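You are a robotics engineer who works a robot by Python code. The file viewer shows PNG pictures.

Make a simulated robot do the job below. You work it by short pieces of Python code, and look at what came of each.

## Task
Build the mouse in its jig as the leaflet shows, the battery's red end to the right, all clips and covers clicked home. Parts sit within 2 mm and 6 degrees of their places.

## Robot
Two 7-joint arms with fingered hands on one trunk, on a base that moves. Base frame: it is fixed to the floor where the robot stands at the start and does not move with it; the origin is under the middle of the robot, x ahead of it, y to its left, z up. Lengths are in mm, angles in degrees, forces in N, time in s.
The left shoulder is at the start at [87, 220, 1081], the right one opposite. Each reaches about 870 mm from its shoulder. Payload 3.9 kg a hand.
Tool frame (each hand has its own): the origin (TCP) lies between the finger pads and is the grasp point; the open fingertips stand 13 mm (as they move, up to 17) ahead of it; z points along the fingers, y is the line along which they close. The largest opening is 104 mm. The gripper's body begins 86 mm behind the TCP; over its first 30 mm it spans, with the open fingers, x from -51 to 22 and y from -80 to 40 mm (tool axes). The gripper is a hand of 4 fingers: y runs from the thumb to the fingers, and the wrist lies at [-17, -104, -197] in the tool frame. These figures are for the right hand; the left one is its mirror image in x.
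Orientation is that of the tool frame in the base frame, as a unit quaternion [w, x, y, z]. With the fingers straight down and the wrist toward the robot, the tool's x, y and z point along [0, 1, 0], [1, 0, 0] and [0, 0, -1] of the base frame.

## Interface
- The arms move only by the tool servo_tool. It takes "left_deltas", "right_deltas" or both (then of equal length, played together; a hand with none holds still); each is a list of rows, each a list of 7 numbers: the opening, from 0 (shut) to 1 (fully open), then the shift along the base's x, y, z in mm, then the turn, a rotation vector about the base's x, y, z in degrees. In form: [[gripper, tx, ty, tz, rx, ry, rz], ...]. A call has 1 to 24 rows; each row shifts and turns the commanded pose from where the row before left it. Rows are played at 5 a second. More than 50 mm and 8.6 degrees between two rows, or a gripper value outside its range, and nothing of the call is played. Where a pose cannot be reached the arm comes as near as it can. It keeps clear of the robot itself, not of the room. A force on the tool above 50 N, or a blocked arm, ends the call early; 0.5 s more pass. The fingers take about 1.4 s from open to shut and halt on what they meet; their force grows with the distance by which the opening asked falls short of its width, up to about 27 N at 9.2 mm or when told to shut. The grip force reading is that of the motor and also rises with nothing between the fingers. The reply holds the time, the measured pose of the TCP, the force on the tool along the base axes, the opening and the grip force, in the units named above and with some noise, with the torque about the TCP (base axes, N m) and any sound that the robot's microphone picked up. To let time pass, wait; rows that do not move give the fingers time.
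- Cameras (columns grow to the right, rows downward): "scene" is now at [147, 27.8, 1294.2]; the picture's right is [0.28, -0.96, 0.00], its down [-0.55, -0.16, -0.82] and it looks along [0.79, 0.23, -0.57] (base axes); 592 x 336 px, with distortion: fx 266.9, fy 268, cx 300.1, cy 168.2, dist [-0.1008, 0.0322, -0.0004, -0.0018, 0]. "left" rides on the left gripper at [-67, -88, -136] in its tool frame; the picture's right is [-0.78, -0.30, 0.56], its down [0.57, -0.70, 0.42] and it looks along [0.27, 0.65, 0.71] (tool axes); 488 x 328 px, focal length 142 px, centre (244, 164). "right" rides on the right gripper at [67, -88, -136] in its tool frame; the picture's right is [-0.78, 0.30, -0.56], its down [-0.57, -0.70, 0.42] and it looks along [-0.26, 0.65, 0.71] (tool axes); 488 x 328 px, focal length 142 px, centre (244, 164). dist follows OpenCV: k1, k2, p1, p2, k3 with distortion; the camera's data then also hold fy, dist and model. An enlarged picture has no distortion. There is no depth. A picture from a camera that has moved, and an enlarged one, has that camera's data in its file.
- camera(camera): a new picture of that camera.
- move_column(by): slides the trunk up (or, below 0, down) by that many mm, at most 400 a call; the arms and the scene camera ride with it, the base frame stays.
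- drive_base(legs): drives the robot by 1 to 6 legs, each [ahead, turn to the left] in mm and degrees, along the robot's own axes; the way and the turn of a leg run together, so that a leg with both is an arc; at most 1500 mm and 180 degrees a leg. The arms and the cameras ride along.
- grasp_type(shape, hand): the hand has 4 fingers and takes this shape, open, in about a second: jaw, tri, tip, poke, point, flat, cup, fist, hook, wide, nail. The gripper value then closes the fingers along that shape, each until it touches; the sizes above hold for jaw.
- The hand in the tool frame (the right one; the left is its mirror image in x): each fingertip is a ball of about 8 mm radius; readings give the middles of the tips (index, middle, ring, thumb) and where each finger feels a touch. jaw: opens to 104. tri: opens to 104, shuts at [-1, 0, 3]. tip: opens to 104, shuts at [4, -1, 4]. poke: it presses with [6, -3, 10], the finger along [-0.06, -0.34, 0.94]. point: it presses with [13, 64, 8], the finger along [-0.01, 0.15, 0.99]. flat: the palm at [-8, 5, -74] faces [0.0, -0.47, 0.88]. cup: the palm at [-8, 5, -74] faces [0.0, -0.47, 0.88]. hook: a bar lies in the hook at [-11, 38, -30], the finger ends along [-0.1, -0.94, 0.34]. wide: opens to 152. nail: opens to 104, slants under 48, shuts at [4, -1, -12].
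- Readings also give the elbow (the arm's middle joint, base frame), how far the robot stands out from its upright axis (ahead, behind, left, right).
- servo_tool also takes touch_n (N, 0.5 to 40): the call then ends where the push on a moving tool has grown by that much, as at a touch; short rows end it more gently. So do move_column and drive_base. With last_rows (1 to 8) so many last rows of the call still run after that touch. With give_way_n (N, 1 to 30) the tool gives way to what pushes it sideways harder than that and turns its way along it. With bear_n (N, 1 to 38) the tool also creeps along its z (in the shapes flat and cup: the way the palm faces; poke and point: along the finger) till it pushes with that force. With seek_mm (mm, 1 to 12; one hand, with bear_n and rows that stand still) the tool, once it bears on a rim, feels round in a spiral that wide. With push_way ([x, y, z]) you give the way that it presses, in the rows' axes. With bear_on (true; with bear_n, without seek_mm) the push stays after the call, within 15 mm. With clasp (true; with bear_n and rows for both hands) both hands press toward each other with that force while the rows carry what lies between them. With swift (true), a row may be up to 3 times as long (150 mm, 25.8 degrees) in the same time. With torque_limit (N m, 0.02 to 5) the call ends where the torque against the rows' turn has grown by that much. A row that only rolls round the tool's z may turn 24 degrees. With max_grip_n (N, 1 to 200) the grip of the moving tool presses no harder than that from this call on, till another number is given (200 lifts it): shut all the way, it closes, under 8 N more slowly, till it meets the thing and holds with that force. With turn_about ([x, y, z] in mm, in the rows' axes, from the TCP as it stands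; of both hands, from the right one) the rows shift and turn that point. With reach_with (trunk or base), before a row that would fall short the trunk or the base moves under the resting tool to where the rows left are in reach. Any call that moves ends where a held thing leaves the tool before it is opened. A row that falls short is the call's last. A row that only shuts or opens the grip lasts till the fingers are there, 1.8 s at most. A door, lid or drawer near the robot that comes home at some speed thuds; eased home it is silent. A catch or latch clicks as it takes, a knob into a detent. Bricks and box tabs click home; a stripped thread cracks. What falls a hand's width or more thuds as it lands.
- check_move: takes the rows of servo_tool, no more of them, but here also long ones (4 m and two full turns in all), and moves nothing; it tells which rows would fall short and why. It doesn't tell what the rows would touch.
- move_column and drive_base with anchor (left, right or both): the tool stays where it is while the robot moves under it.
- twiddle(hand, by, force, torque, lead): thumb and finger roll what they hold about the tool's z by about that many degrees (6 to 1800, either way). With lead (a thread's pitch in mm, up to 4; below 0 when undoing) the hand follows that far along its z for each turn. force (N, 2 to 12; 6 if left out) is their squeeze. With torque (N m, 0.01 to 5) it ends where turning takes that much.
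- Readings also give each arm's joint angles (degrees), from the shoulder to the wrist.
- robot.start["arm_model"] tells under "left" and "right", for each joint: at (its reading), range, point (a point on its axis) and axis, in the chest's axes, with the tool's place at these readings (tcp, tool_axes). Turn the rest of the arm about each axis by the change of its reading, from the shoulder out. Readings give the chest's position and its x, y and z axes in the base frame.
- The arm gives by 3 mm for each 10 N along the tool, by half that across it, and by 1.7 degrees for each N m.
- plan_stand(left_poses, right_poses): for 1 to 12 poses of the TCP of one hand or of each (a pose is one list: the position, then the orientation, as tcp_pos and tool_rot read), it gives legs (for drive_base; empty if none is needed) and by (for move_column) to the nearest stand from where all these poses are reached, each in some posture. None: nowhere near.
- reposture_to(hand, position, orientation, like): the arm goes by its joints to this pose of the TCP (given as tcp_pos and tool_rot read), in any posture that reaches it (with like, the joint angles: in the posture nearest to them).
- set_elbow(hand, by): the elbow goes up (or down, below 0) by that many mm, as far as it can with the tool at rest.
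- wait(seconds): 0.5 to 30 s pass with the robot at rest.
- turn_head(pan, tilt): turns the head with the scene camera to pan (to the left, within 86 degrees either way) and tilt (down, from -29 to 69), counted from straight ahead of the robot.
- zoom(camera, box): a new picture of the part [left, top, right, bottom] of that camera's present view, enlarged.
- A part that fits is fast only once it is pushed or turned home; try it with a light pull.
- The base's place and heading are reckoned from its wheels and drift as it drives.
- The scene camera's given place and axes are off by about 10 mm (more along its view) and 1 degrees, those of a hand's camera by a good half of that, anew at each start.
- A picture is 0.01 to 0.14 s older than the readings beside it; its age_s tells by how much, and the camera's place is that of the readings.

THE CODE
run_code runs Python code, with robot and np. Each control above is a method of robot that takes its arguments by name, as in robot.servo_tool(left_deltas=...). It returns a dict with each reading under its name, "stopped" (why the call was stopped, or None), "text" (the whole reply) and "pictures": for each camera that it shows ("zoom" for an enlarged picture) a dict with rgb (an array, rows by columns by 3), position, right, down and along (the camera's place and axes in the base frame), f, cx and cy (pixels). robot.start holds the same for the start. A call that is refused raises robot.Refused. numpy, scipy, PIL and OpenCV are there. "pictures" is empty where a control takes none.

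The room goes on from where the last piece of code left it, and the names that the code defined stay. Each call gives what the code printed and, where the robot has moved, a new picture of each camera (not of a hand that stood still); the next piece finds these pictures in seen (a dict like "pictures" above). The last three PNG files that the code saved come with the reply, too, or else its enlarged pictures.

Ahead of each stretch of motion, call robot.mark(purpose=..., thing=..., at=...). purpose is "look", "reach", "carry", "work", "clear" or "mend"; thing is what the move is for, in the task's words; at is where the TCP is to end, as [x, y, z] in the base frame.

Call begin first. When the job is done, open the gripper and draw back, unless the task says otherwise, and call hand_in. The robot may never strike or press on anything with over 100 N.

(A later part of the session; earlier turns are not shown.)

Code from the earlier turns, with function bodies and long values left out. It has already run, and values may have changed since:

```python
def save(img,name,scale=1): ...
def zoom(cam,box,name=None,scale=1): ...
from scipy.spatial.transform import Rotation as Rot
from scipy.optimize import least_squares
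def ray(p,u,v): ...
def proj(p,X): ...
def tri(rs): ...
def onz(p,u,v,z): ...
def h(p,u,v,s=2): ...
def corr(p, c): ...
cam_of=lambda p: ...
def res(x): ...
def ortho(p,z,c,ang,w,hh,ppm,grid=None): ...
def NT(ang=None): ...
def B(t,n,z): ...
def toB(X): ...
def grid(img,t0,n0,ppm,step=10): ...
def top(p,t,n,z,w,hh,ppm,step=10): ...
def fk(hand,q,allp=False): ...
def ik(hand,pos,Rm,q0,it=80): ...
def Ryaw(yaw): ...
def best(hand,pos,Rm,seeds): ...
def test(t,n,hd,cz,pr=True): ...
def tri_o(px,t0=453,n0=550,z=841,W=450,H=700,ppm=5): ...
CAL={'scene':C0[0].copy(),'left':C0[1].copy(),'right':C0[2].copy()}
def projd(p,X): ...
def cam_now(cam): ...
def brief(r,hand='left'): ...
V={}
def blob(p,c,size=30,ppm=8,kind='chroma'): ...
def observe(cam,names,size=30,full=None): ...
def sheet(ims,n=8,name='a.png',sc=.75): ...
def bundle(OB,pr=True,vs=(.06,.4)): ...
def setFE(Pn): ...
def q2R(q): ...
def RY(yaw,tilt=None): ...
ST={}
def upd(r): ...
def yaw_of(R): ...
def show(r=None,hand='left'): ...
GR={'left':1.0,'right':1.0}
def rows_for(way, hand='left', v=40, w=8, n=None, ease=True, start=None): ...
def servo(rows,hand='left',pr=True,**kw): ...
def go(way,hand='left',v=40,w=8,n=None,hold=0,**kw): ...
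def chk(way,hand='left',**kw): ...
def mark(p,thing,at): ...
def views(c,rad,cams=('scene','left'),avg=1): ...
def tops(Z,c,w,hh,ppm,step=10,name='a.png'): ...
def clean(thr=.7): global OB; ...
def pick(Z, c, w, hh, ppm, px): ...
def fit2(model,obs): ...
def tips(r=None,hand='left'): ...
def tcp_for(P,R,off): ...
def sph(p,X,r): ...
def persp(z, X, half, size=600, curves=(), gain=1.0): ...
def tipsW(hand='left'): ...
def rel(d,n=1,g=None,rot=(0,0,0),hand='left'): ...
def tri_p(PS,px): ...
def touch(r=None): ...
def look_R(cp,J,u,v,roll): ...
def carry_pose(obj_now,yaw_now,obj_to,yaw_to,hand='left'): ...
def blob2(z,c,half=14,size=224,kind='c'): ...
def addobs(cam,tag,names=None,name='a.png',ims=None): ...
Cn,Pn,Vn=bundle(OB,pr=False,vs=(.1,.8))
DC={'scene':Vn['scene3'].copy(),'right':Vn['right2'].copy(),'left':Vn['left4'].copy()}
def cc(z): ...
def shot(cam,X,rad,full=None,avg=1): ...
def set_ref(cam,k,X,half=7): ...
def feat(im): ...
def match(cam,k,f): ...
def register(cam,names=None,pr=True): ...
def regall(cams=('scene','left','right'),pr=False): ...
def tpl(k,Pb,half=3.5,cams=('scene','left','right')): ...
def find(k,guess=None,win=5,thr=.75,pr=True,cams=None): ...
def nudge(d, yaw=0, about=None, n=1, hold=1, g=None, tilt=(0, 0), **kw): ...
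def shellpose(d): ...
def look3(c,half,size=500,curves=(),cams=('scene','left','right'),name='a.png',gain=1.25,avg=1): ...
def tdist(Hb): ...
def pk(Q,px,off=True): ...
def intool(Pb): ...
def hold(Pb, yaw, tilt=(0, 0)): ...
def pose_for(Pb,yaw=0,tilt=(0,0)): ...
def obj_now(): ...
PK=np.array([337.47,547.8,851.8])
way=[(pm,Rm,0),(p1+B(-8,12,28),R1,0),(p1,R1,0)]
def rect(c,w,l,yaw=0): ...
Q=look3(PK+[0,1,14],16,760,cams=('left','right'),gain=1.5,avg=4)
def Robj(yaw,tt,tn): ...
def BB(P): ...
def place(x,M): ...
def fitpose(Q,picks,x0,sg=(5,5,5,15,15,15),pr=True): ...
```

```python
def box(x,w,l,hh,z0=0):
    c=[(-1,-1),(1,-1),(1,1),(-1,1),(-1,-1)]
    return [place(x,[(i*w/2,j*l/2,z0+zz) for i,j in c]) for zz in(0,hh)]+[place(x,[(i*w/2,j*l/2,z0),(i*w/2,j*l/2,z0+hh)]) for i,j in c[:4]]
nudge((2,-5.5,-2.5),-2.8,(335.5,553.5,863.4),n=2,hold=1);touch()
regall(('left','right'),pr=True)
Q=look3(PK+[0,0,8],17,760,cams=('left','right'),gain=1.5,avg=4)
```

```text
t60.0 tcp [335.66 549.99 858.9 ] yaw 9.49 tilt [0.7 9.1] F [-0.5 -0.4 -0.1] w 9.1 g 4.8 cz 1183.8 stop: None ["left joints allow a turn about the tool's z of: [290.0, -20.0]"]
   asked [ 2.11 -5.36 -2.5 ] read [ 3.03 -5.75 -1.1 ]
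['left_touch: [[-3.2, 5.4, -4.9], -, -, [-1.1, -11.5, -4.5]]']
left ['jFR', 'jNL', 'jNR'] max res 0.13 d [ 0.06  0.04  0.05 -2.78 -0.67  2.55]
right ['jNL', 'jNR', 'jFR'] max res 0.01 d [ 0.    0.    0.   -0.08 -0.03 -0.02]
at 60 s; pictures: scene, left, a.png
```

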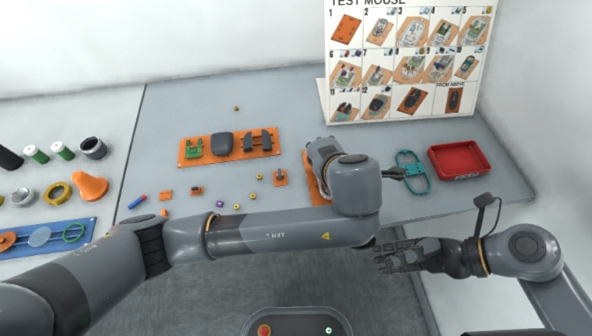

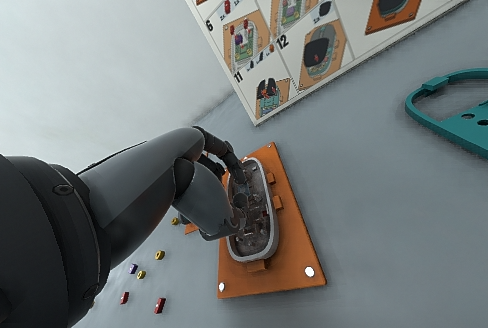

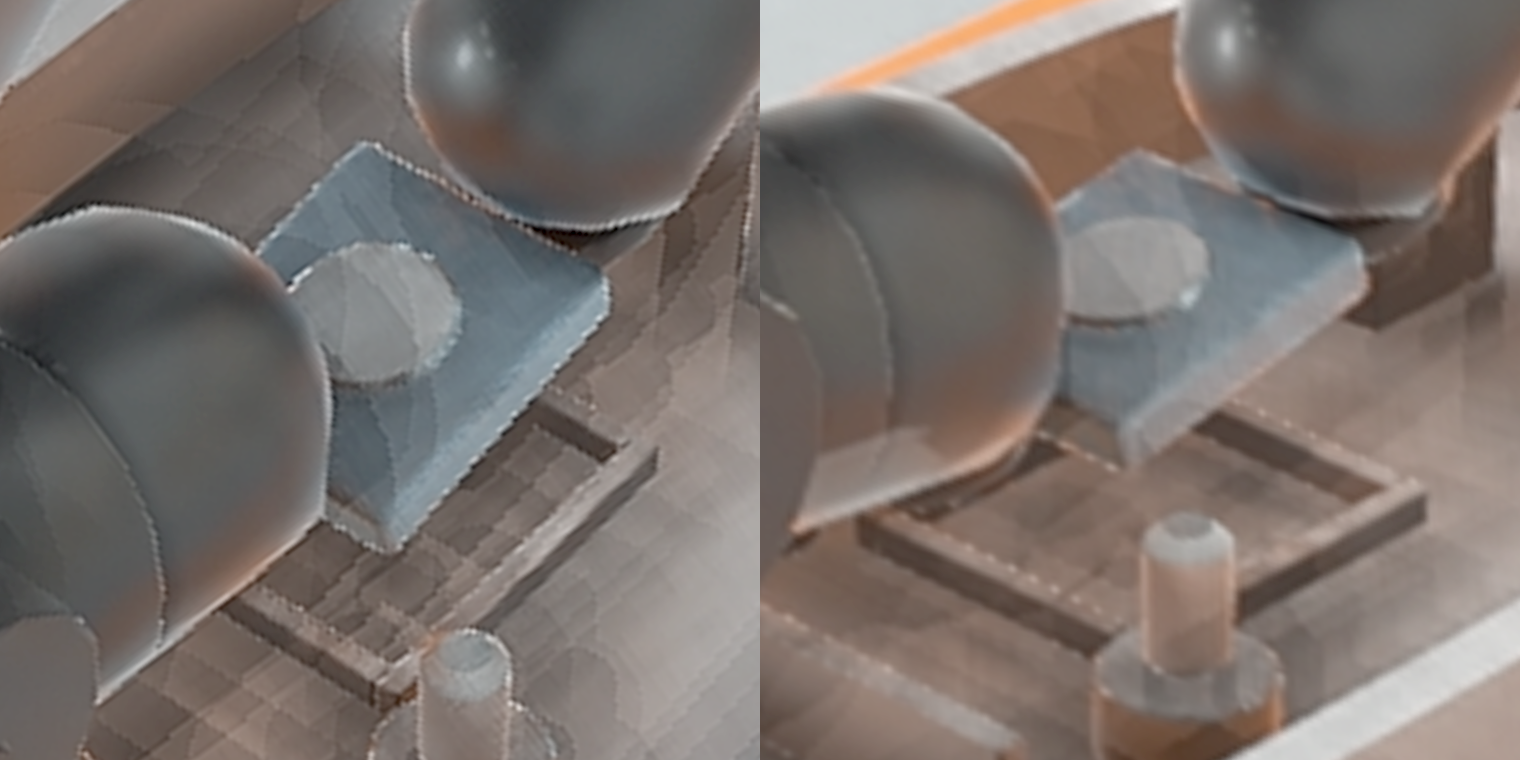

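```python
def refine(Q,refs):
    n=Q[0]['rgb'].shape[1]
    for i,q in enumerate(Q):
        e=[np.array([px[i][0]-i*n,px[i][1]])-proj(q,B(*P)) for P,px in refs if px[i] is not None]
        if e:
            s=np.linalg.norm(B(*refs[0][0])-q['position'])/q['f'];print('view',i,(np.array(e)*s).round(2).tolist());m=np.mean(e,0);q['cx']+=m[0];q['cy']+=m[1]
refine(Q,[((346.12,557.3,853.35),[(658,450),(1427,489)]),((346.0,538.2,853.35),[(378,681),None]),((328.8,538.3,853.35),[None,(858,512)])])
print(pk(Q,[(467,655),(1188,528)]))
x=fitpose(Q,[((-7,8,3),[(365,140),(1139,149)]),((7,8,3),[(607,272),(1360,238)]),((7,-8,3),[(384,513),(1124,425)]),((7,-8,0),[(388,552),(1131,468)]),((0,0,3.6),[(374,312),(1128,270)])],[337,548,862,0,10,0])
save(np.zeros((8,8,3),np.uint8),'a.png')
```

```text
view 0 [[0.19, 0.21], [-0.87, -0.58]]
view 1 [[0.21, -0.24], [0.11, -0.21]]
(array([352.23, 535.02, 863.08]), 0.2)
pose [339.14 545.89 863.17  -0.45   8.49  -1.93] sd [0.17 0.21 0.2  0.41 0.72 0.77] maxres 0.53
at 60 s; pictures: a.png
```

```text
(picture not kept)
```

```python
r=servo(rel((-0.6,0.8,-1.5),1)+rel((0,0,-5),6),touch_n=1.5);touch()
regall(('left','right'),pr=True)
Q=look3(PK+[0,0,6],17,760,cams=('left','right'),gain=1.5,avg=4)
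```

```text
t61.8 tcp [334.61 549.82 854.6 ] yaw 9.38 tilt [0.75 9.25] F [-0.1 -0.3  1. ] w 9.1 g 5.1 cz 1183.8 stop: stopped in row 6 (left hand): the force on the tool changed by as much as was asked; the commanded pose now lies on the row's line, as far along as the tool got ["left joints allow a turn about the tool's z of: [290.0, -20.0]", "stopped in row 6 (left hand): the force on the tool changed by as much as was asked; the commanded pose now lies on the row's line, as far along as the tool got"]
['left_touch: [[-2.8, 5.9, -5.4], -, -, [-1.5, -10.8, -4.8]]']
left ['jFR', 'jNL', 'jNR'] max res 0.09 d [-0.03  0.01  0.04 -2.04  0.97  2.91]
right ['jNL', 'jNR', 'jFR'] max res 0.01 d [-0.    0.01 -0.   -0.03  0.04 -0.01]
at 62 s; pictures: scene, left, a.png
```

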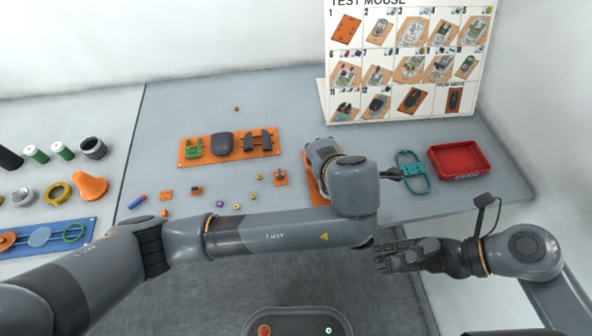

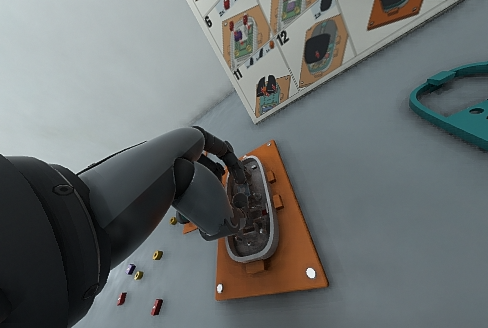

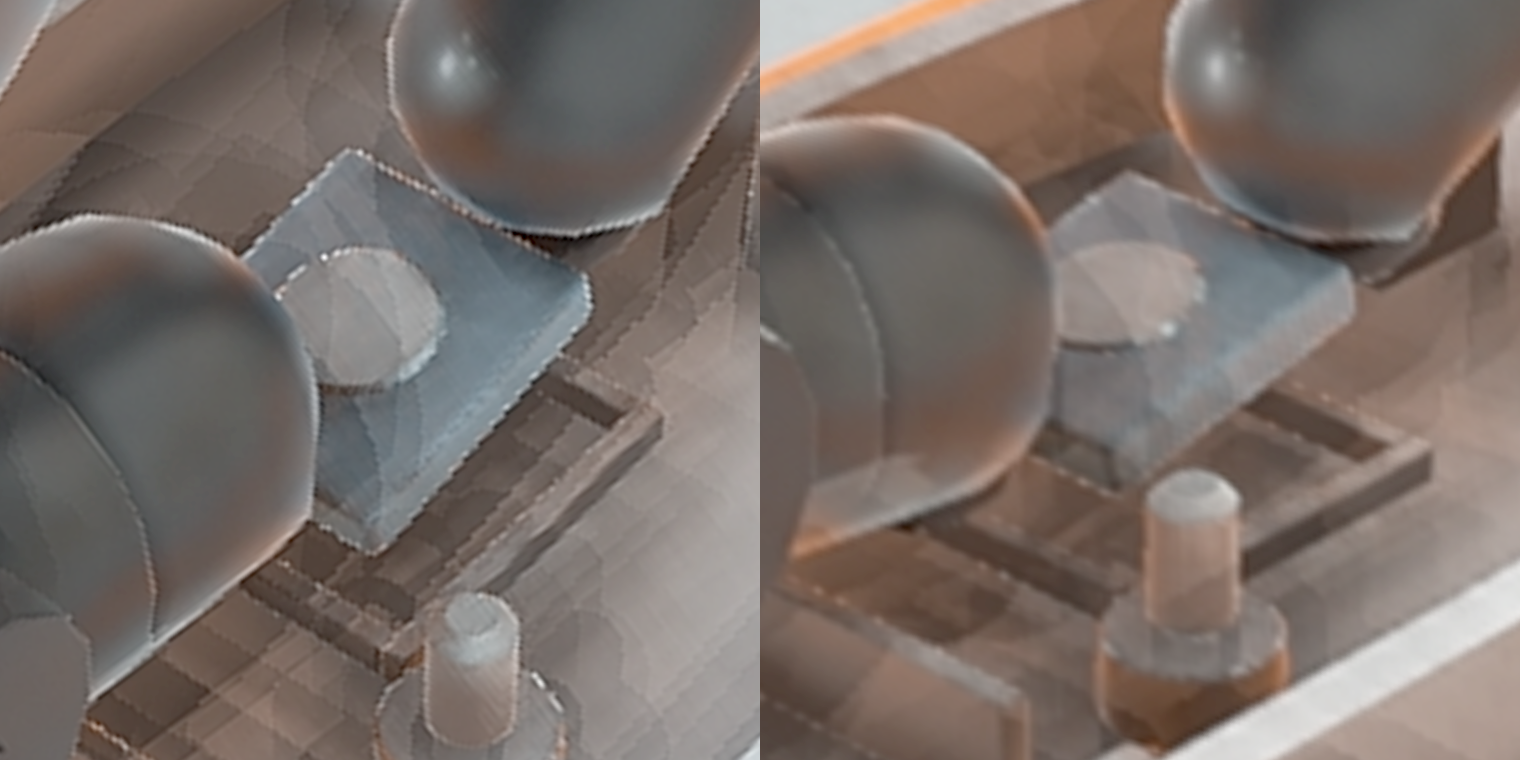

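```python
refine(Q,[((346.12,557.3,853.35),[(662,415),(1433,447)]),((351.35,535.9,862.3),[(474,617),(1194,484)])])
x=fitpose(Q,[((-7,8,3),[(349,148),(1130,171)]),((7,8,3),[(588,277),(1349,265)]),((7,-8,3),[(368,517),(1113,447)]),((7,-8,0),[(371,556),(1119,490)]),((0,0,3.6),[(357,317),(1120,293)])],[337,548,858,0,10,0]);print(PK)
save(np.zeros((8,8,3),np.uint8),'a.png')
```

```text
view 0 [[0.3, 0.01], [0.24, 0.04]]
view 1 [[0.44, -0.37], [0.27, -0.48]]
pose [336.33 547.72 858.05  -0.79   8.86  -1.18] sd [0.17 0.2  0.19 0.35 0.67 0.72] maxres 0.30
[337.47 547.8  851.8 ]
at 62 s; pictures: a.png
```

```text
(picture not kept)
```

```python
Pf=toB(place(x,(3.5,3,3)));tpl('lens',Pf,4,('left','right'));Pa=find('lens')
nudge((1.2,0,0.2),0.4,x[:3],hold=2);regall(('left','right'));Pb=find('lens',win=3);print(x[:3]+Pb-Pa)
Q=look3(PK+[0,0,6],17,400,cams=('left','right'),gain=1.5)
```

```text
lens [339.8  550.17 861.54] e 0.00 {'l': 1.0, 'r': 1.0}
t62.4 tcp [334.83 549.77 854.6 ] yaw 9.85 tilt [0.67 9.1 ] F [ 0.6 -0.2  0.5] w 9.1 g 4.7 cz 1183.8 stop: None ["left joints allow a turn about the tool's z of: [290.0, -20.0]"]
   asked [ 1.19 -0.01  0.2 ] read [ 0.22 -0.05  0.  ]
lens [340.   550.13 861.62] e 0.04 {'l': 0.97, 'r': 0.97}
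[336.53006438 547.69007761 858.12854783]
at 62 s; pictures: scene, a.png
```

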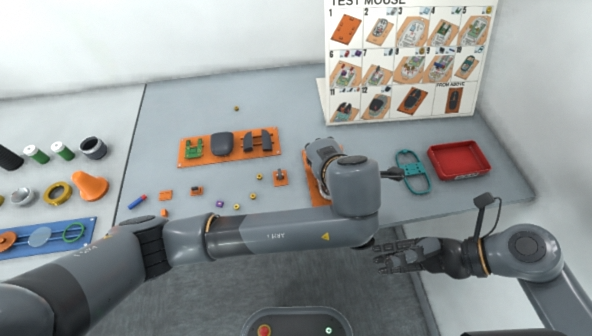

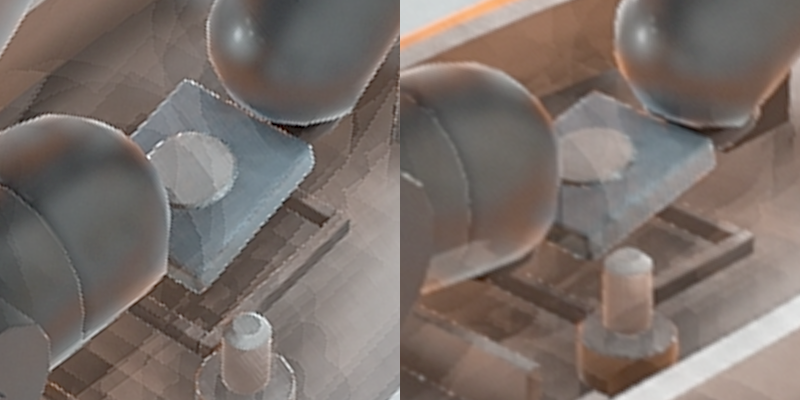

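```python
nudge((1.0,0,0.2),hold=2);regall(('left','right'));Pb=find('lens',win=3);print(x[:3]+Pb-Pa)
Q=look3(PK+[0,0,6],17,400,cams=('left','right'),gain=1.5)
```

```text
t63.1 tcp [335.05 549.72 854.3 ] yaw 9.85 tilt [0.67 9.1 ] F [-0.6  0.1 -0.3] w 9.1 g 4.9 cz 1183.8 stop: None ["left joints allow a turn about the tool's z of: [290.0, -20.0]"]
   asked [ 1.  -0.   0.2] read [ 0.22 -0.05 -0.3 ]
lens [341.12 550.01 861.6 ] e 0.00 {'l': 0.97, 'r': 0.97}
[337.64698084 547.56766519 858.10268401]
at 63 s; pictures: scene, a.png
```

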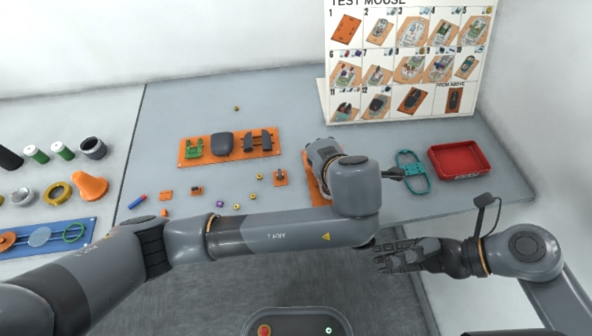

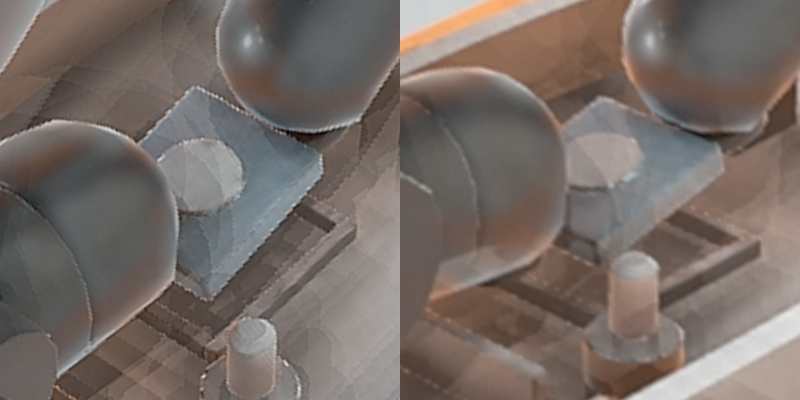

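```python
mark('clear','the lens',ST['left'][0]+[0,0,30])
r=servo(rel((0,0,0),1,g=.18)+rel((0,0,0),1,g=.18));touch()
regall(('left','right'))
Q=look3(PK+[0,0,3],17,700,cams=('left','right'),gain=1.5,avg=3)
```

```text
t64.6 tcp [335.17 550.66 856.8 ] yaw 9.85 tilt [0.67 9.1 ] F [0.4 0.2 0.7] w 19.8 g 0.1 cz 1183.9 stop: None ["left joints allow a turn about the tool's z of: [290.0, -20.0]"]
['left_mean force: [-0.52, -0.17, 0.93]', 'left_touch: [[-9.9, 20.0, -8.9], -, -, -]']
at 65 s; pictures: scene, left, a.png
```

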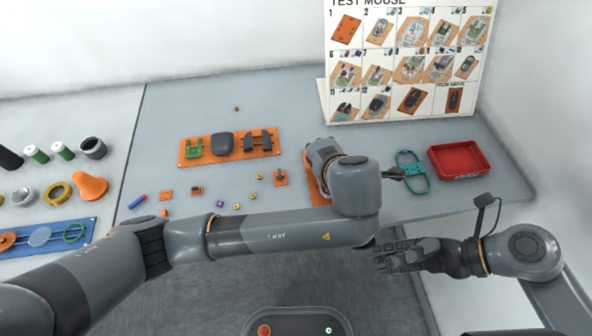

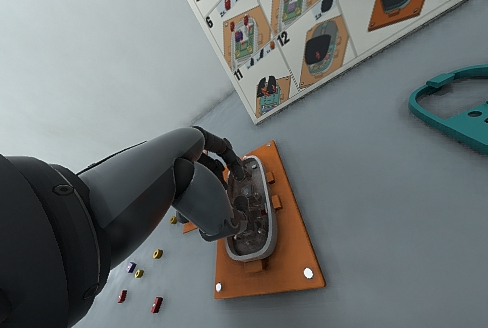

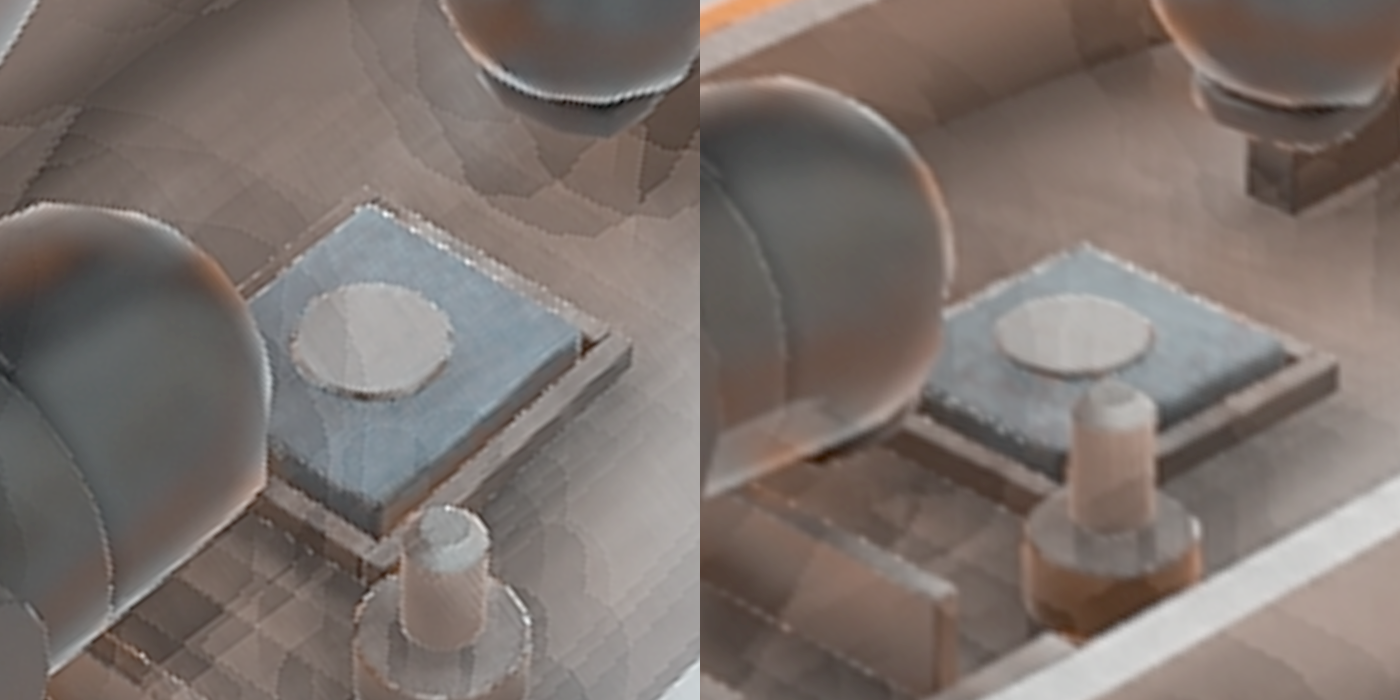

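```python
p0,R0=ST['left']
r=go([(p0+[0,0,18],R0,.18),(B(300,560,905),RY(-20,(2,0,0)),.3),(B(250,590,915),RY(-62),.45)],v=25,hold=1);tips()
regall(pr=True)
Q=look3(PK+[0,0,2],15,520,[],gain=1.3,avg=4)
```

```text
t67.8 tcp [251.77 590.37 912.9 ] yaw -62.15 tilt [-0.09  0.24] F [0.5 0.2 0.6] w 46.4 g 0.1 cz 1183.8 stop: None ["left joints allow a turn about the tool's z of: [200.0, -80.0]"]
tool idx [ -9.8  30.4 -11.9] thb [  1.1 -31.8 -13.5] | idx [283.2 595.9 924.8] thb [223.2 576.4 926.4] mid [253.2  586.15 925.58] pinch yaw -72.1
scene ['jNL', 'jNR'] max res 0.02 d [ 0.   -0.    0.   -0.04 -0.01 -0.07]
left ['jFL', 'jFR', 'jNL', 'jNR'] max res 0.13 d [-0.12  0.04 -0.07 -0.37 -0.39  0.39]
right ['jNL', 'jNR', 'jFR'] max res 0.01 d [-0.   -0.    0.    0.02  0.05 -0.  ]
at 68 s; pictures: scene, left, a.png
```

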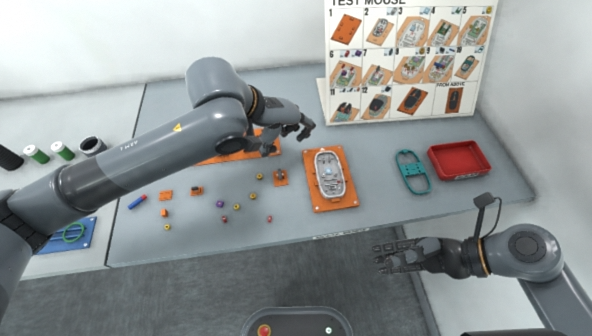

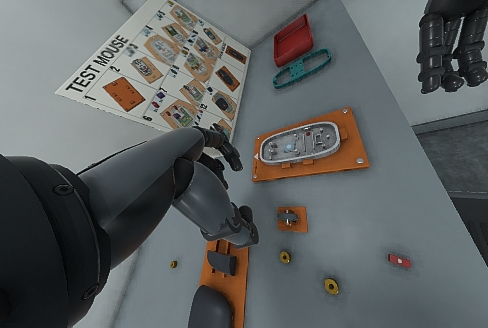

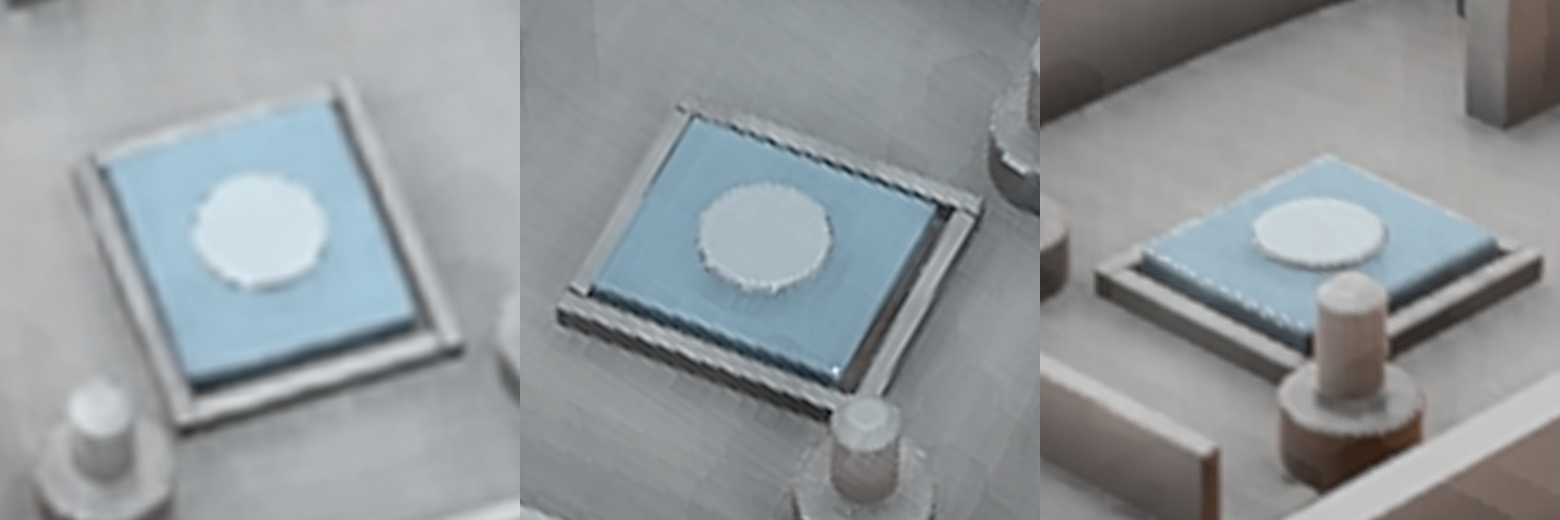

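```python
def stored(k):
    Z={}
    for cam in('scene','left','right'):
        if (cam,k) in V: z=dict(V[cam,k]);z['corr']=CAL[cam]+Vn[cam+'1'];Z[cam]=z
    return Z
Z=stored('pcb');tops(Z,(28,664,854),60,80,8.5);
Qr=look3((28,664,852),40,700,cams=('right',),name='b.png',avg=4)
```

```text
at 68 s; pictures: a.png, b.png
```

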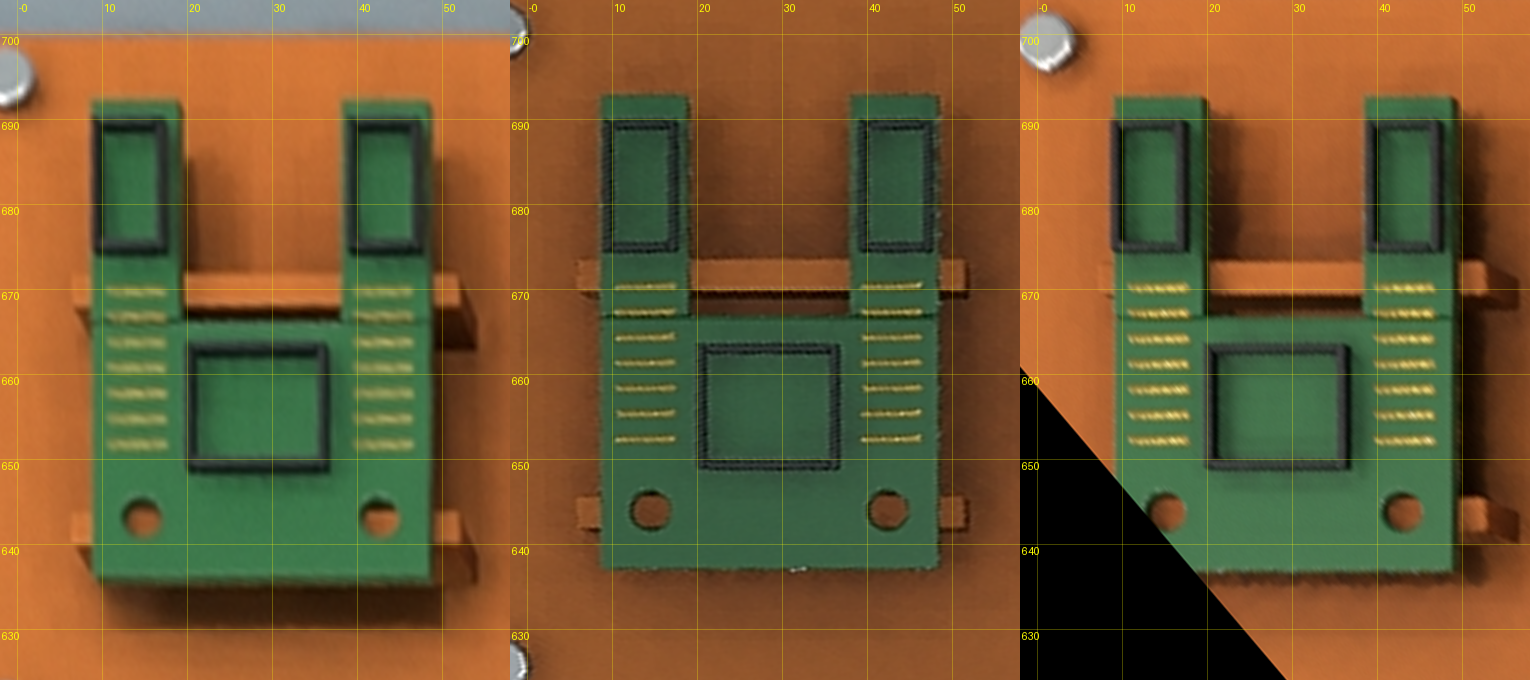

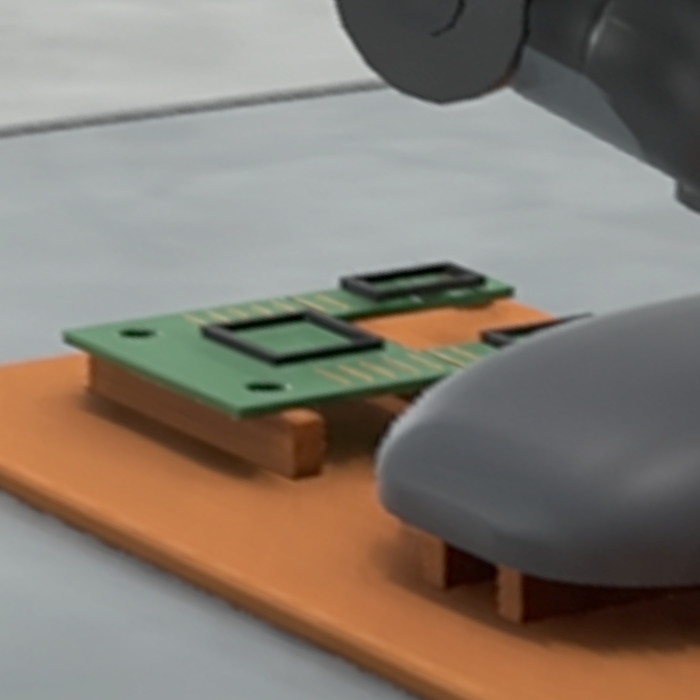

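```python
Z=stored('cover');tops(Z,(97,664,854),90,100,5.6);
print(pick(stored('pcb'),(28,664,854),60,80,8.5,[(142,517),(650,510),(1167,511)]),pick(stored('pcb'),(28,664,854),60,80,8.5,[(380,517),(888,510),(1404,511)]),pick(stored('pcb'),(28,664,854),60,80,8.5,[(431,101),(940,95),(1456,97)]),pick(stored('pcb'),(28,664,854),60,80,8.5,[(92,101),(600,95),(1114,97)]))
```

```text
(array([ 14.24, 644.2 , 852.62]), 0.09) (array([ 42.32, 644.17, 852.72]), 0.06) (array([ 48.45, 693.06, 852.84]), 0.14) (array([  8.41, 692.97, 853.05]), 0.05)
at 68 s; pictures: a.png
```

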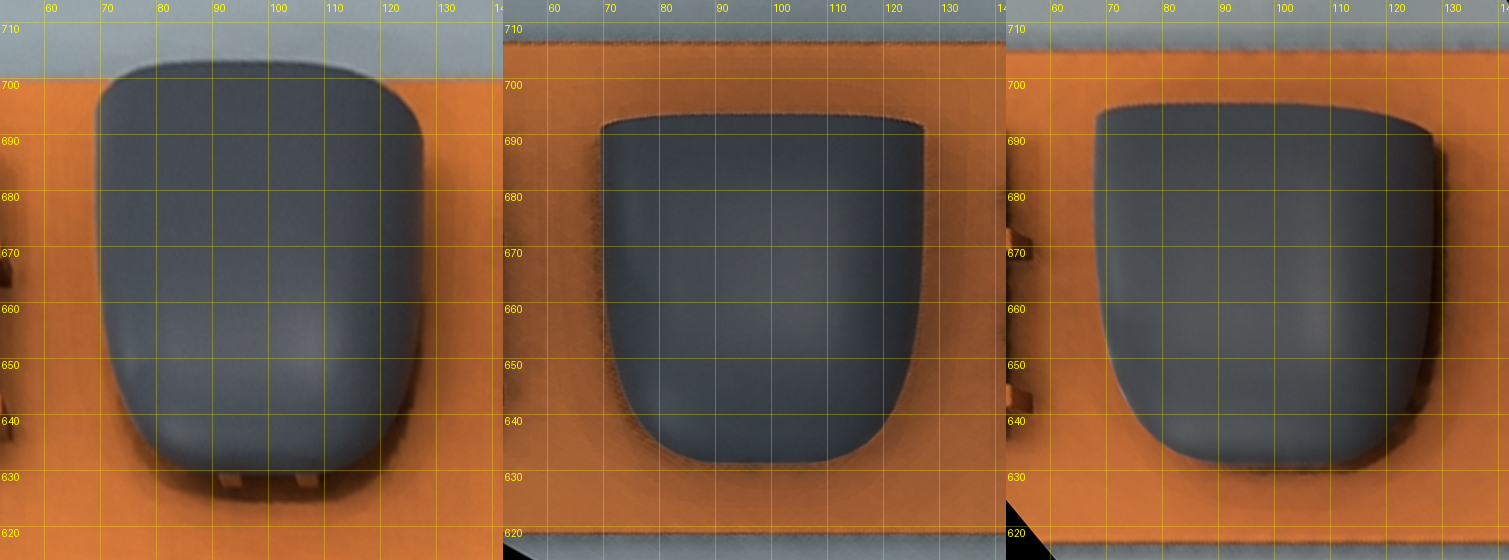

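```python
def tool_true():
    f=cam_now('left');a=corr(f,CAL['left']);b=corr(f,CAL['left']+DC['left']);Ma=np.stack([a[k] for k in('right','down','along')],1);Mb=np.stack([b[k] for k in('right','down','along')],1)
    D=Mb@Ma.T;p,R=ST['left'];return b['position']+D@(p-a['position']),D@R
mark('reach','the circuit board',B(28,686,858))
r=upd(robot.grasp_type(shape='tip',hand='left'));GR['left']=1.0
R=RY(-81,(-10,0,0));P=tcp_for((27.2,682.5,854.5+14),R,(-4.5,-3.3,3.5))
way=[(B(120,660,915),RY(-76,(-6,0,0)),.55),(P+B(4,0,22),R,.45),(P,R,.45)]
r=go(way,v=30,hold=2);W=tips()
register('scene');register('right');register('left',['tFL','tNL','tFR','tNR'])
Q=look3((28,675,860),42,520,gain=1.6,avg=2)
```

```text
t71.7 tcp [ 27.82 687.17 872.8 ] yaw -81.47 tilt [-0.27 -9.99] F [-0.2  1.   0.1] w 45.9 g 0.0 cz 1181.9 stop: None ["left joints allow a turn about the tool's z of: [130.0, -200.0]"]
tool idx [-9.8 29.8  4.1] thb [  0.6 -32.1   3.4] | idx [ 58.7 681.3 869.5] thb [ -4.  682.4 870.3] mid [ 27.36 681.87 869.93] pinch yaw -91.0
scene ['jNL', 'jNR'] max res 0.00 d [-0.    0.    0.    0.04  0.02 -0.01]
right ['jNL', 'jNR', 'jFR'] max res 0.03 d [-0.   -0.02 -0.    0.1  -0.03 -0.03]
left ['tNL'] max res 0.00 d [ 0.01 -0.   -0.   -0.05 -0.29  0.11]
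at 72 s; pictures: scene, left, a.png
```

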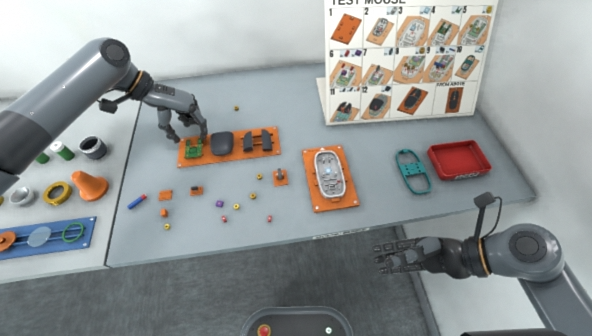

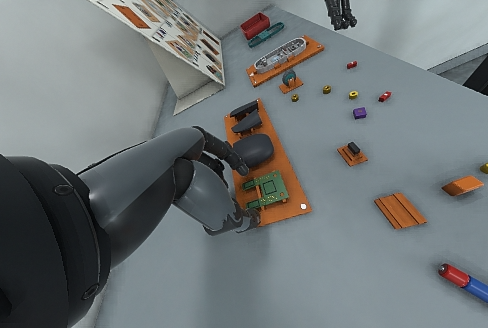

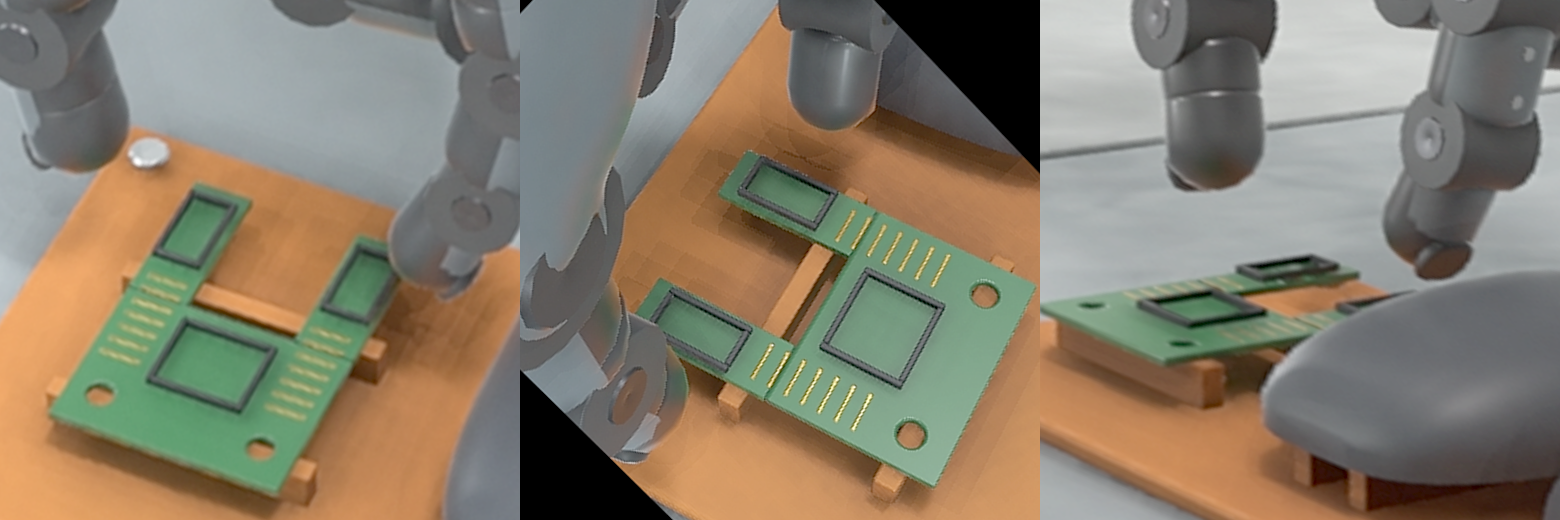

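```python
G={}
for k,px in {'idx':[(432,249),(833,84),(1424,224)],'thb':[(83,124),None,(1216,142)],'iDIP':[(467,211),None,(1429,137)],'hL':[(100,394),(911,435),(1091,303)],'hR':[(260,447),(985,294),(1183,343)],'sockL':[(195,228),(702,327),(1288,265)]}.items():
    P,e=pk(Q,px);G[k]=P;print(k,P,e,intool(P))
m=(G['idx']+G['thb'])/2;d=G['idx']-G['thb'];print(m,np.degrees(np.arctan2(-d[0],d[1])),np.linalg.norm(d))
save(np.zeros((8,8,3),np.uint8),'a.png')
```

```text
idx [ 55.83 680.06 870.61] 0.61 [-10.8  26.7   3.3]
thb [ -5.61 679.87 872.94] 0.12 [ -2.1 -34.1   1.3]
iDIP [ 63.14 675.34 886.26] 0.19 [-19.2  32.7 -11.4]
hL [ 14.1  643.8  853.78] 0.5 [-36.9 -19.4  26.4]
hR [ 42.07 644.03 853.59] 0.27 [-40.9   8.3  26.4]
sockL [ 13.54 681.54 855.17] 0.46 [ -0.3 -14.4  18.4]
[ 25.11  679.965 871.775] -89.82281635082583 61.48445819880013
at 72 s; pictures: a.png
```

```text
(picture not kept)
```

```python
tpl('idx',G['idx'],5);tpl('thb',G['thb'],5,('scene','right'))
nudge((0.8,2,-8),0,m,n=2,hold=0,tilt=(0,-2));r=servo(rel((0,0,-8),4),touch_n=2);touch()
register('left',['tNL']);a=find('idx',G['idx']+[.8,2,-15]);b=find('thb',G['thb']+[.8,2,-17])
Q=look3((28,675,856),42,520,gain=1.6,avg=2)
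```

```text
t72.7 tcp [ 27.8  688.87 864.6 ] yaw -81.30 tilt [ 1.75 -9.96] F [ 0.2 -0.1 -0.1] w 45.9 g 0.1 cz 1181.9 stop: None ["left joints allow a turn about the tool's z of: [130.0, -200.0]"]
   asked [ 0.76  2.   -7.91] read [-0.02  1.7  -8.2 ]
t74.2 tcp [ 29.31 688.66 858.7 ] yaw -81.47 tilt [ 1.52 -9.9 ] F [-0.5 -0.4  0. ] w 45.9 g 0.0 cz 1181.9 stop: stopped in row 4 (left hand): the force on the tool changed by as much as was asked; the commanded pose now lies on the row's line, as far along as the tool got ["left joints allow a turn about the tool's z of: [130.0, -200.0]", "stopped in row 4 (left hand): the force on the tool changed by as much as was asked; the commanded pose now lies on the row's line, as far along as the tool got"]
['left_touch: [-, -, -, [5.7, -34.9, 12.2]]']
left ['tNL'] max res 0.01 d [ 0.01  0.02 -0.01  1.3  -1.24 -0.16]
idx [ 58.68 681.83 856.27] e 0.39 {'s': 0.76, 'l': 0.98, 'r': 0.65}
thb [ -2.4  680.16 857.55] e 0.60 {'s': 0.9, 'r': 0.95}
at 74 s; pictures: scene, left, a.png
```

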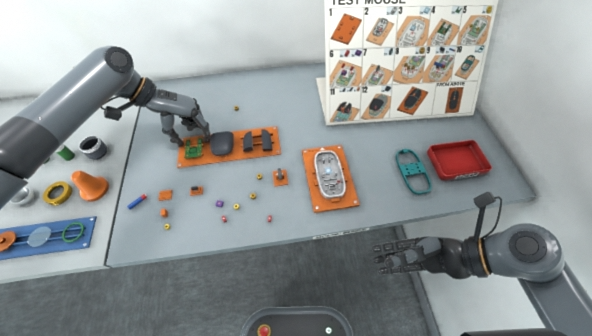

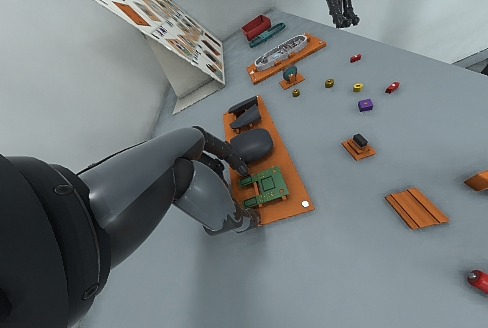

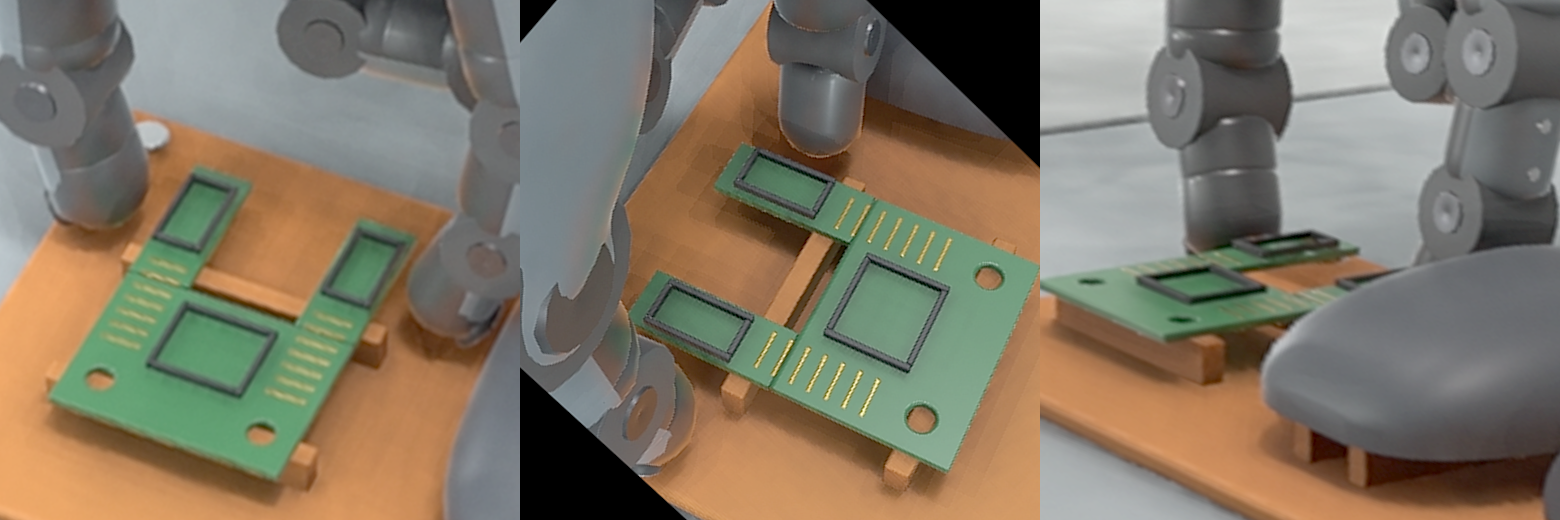

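```python
r=servo(rel((0,0,0.3),1,g=0.0)+rel((0,0,0),5,g=0.0),max_grip_n=6);tips();touch()
register('left',['tNL']);Q=look3((28,675,856),42,520,gain=1.6,avg=2)
```

```text
t76.3 tcp [ 29.16 689.57 859.2 ] yaw -81.20 tilt [ 1.71 -9.71] F [0.2 1.2 4. ] w 28.4 g 6.0 cz 1181.9 stop: None ["left joints allow a turn about the tool's z of: [130.0, -200.0]"]
tool idx [-7.2 17.5  3.9] thb [ -0.3 -20.4   2.8] | idx [ 47.6 684.6 856.7] thb [  9.1 685.7 856.4] mid [ 28.39 685.13 856.54] pinch yaw -91.6
['left_mean force: [1.45, 0.83, 3.93]', 'left_touch: [[-9.0, 17.9, 10.7], -, -, [-2.3, -21.4, 10.1]]']
left ['tNL'] max res 0.01 d [ 0.01  0.02 -0.01  1.31 -0.77 -0.25]
at 76 s; pictures: scene, left, a.png
```

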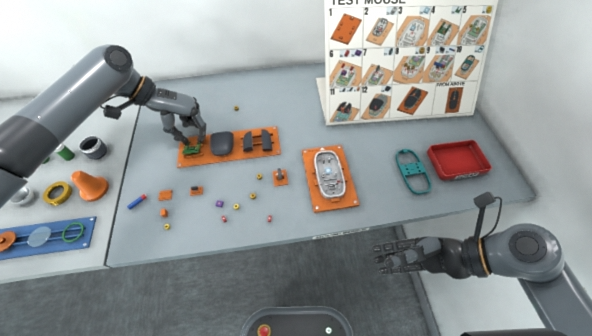

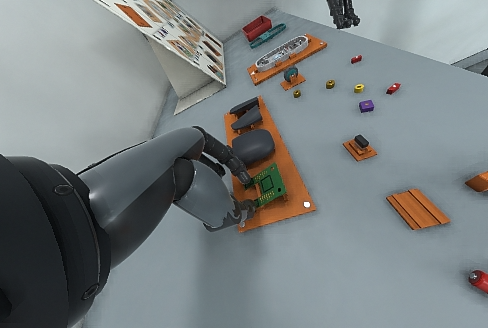

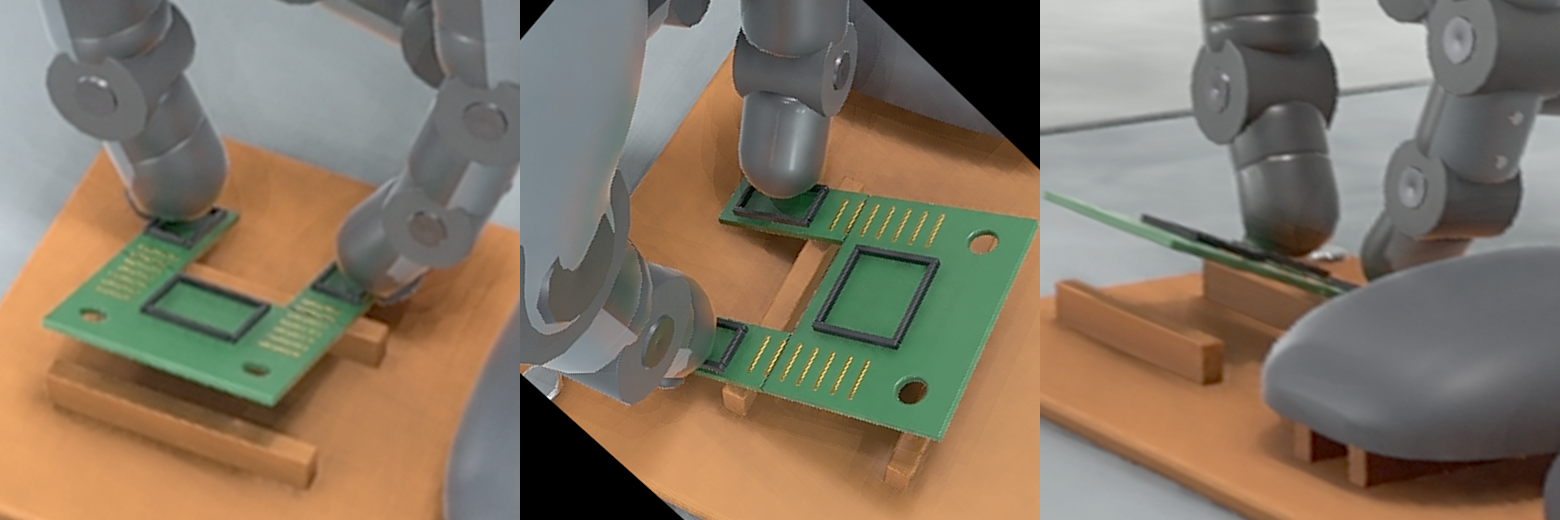

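```python
mark('mend','the circuit board',ST['left'][0]+[0,0,30])
rows=[]
for g,dz in [(.29,.8),(.31,1),(.33,1),(.35,1.2),(.37,1.5),(.39,2),(.41,3),(.42,6),(.42,8),(.42,6)]: rows+=rel((0,0,dz),1,g=g)
r=servo(rows);touch()
register('left',['tNL']);Q=look3((28,665,854),42,520,gain=1.4,avg=2)
```

```text
t79.3 tcp [ 28.8  688.05 886.3 ] yaw -81.19 tilt [ 1.79 -9.84] F [-0.7  0.3  0.5] w 43.1 g 0.0 cz 1181.9 stop: None ["left joints allow a turn about the tool's z of: [130.0, -200.0]"]
[]
left ['tNL'] max res 0.01 d [ 0.01  0.01 -0.01  0.6  -0.96  0.03]
at 79 s; pictures: scene, left, a.png
```

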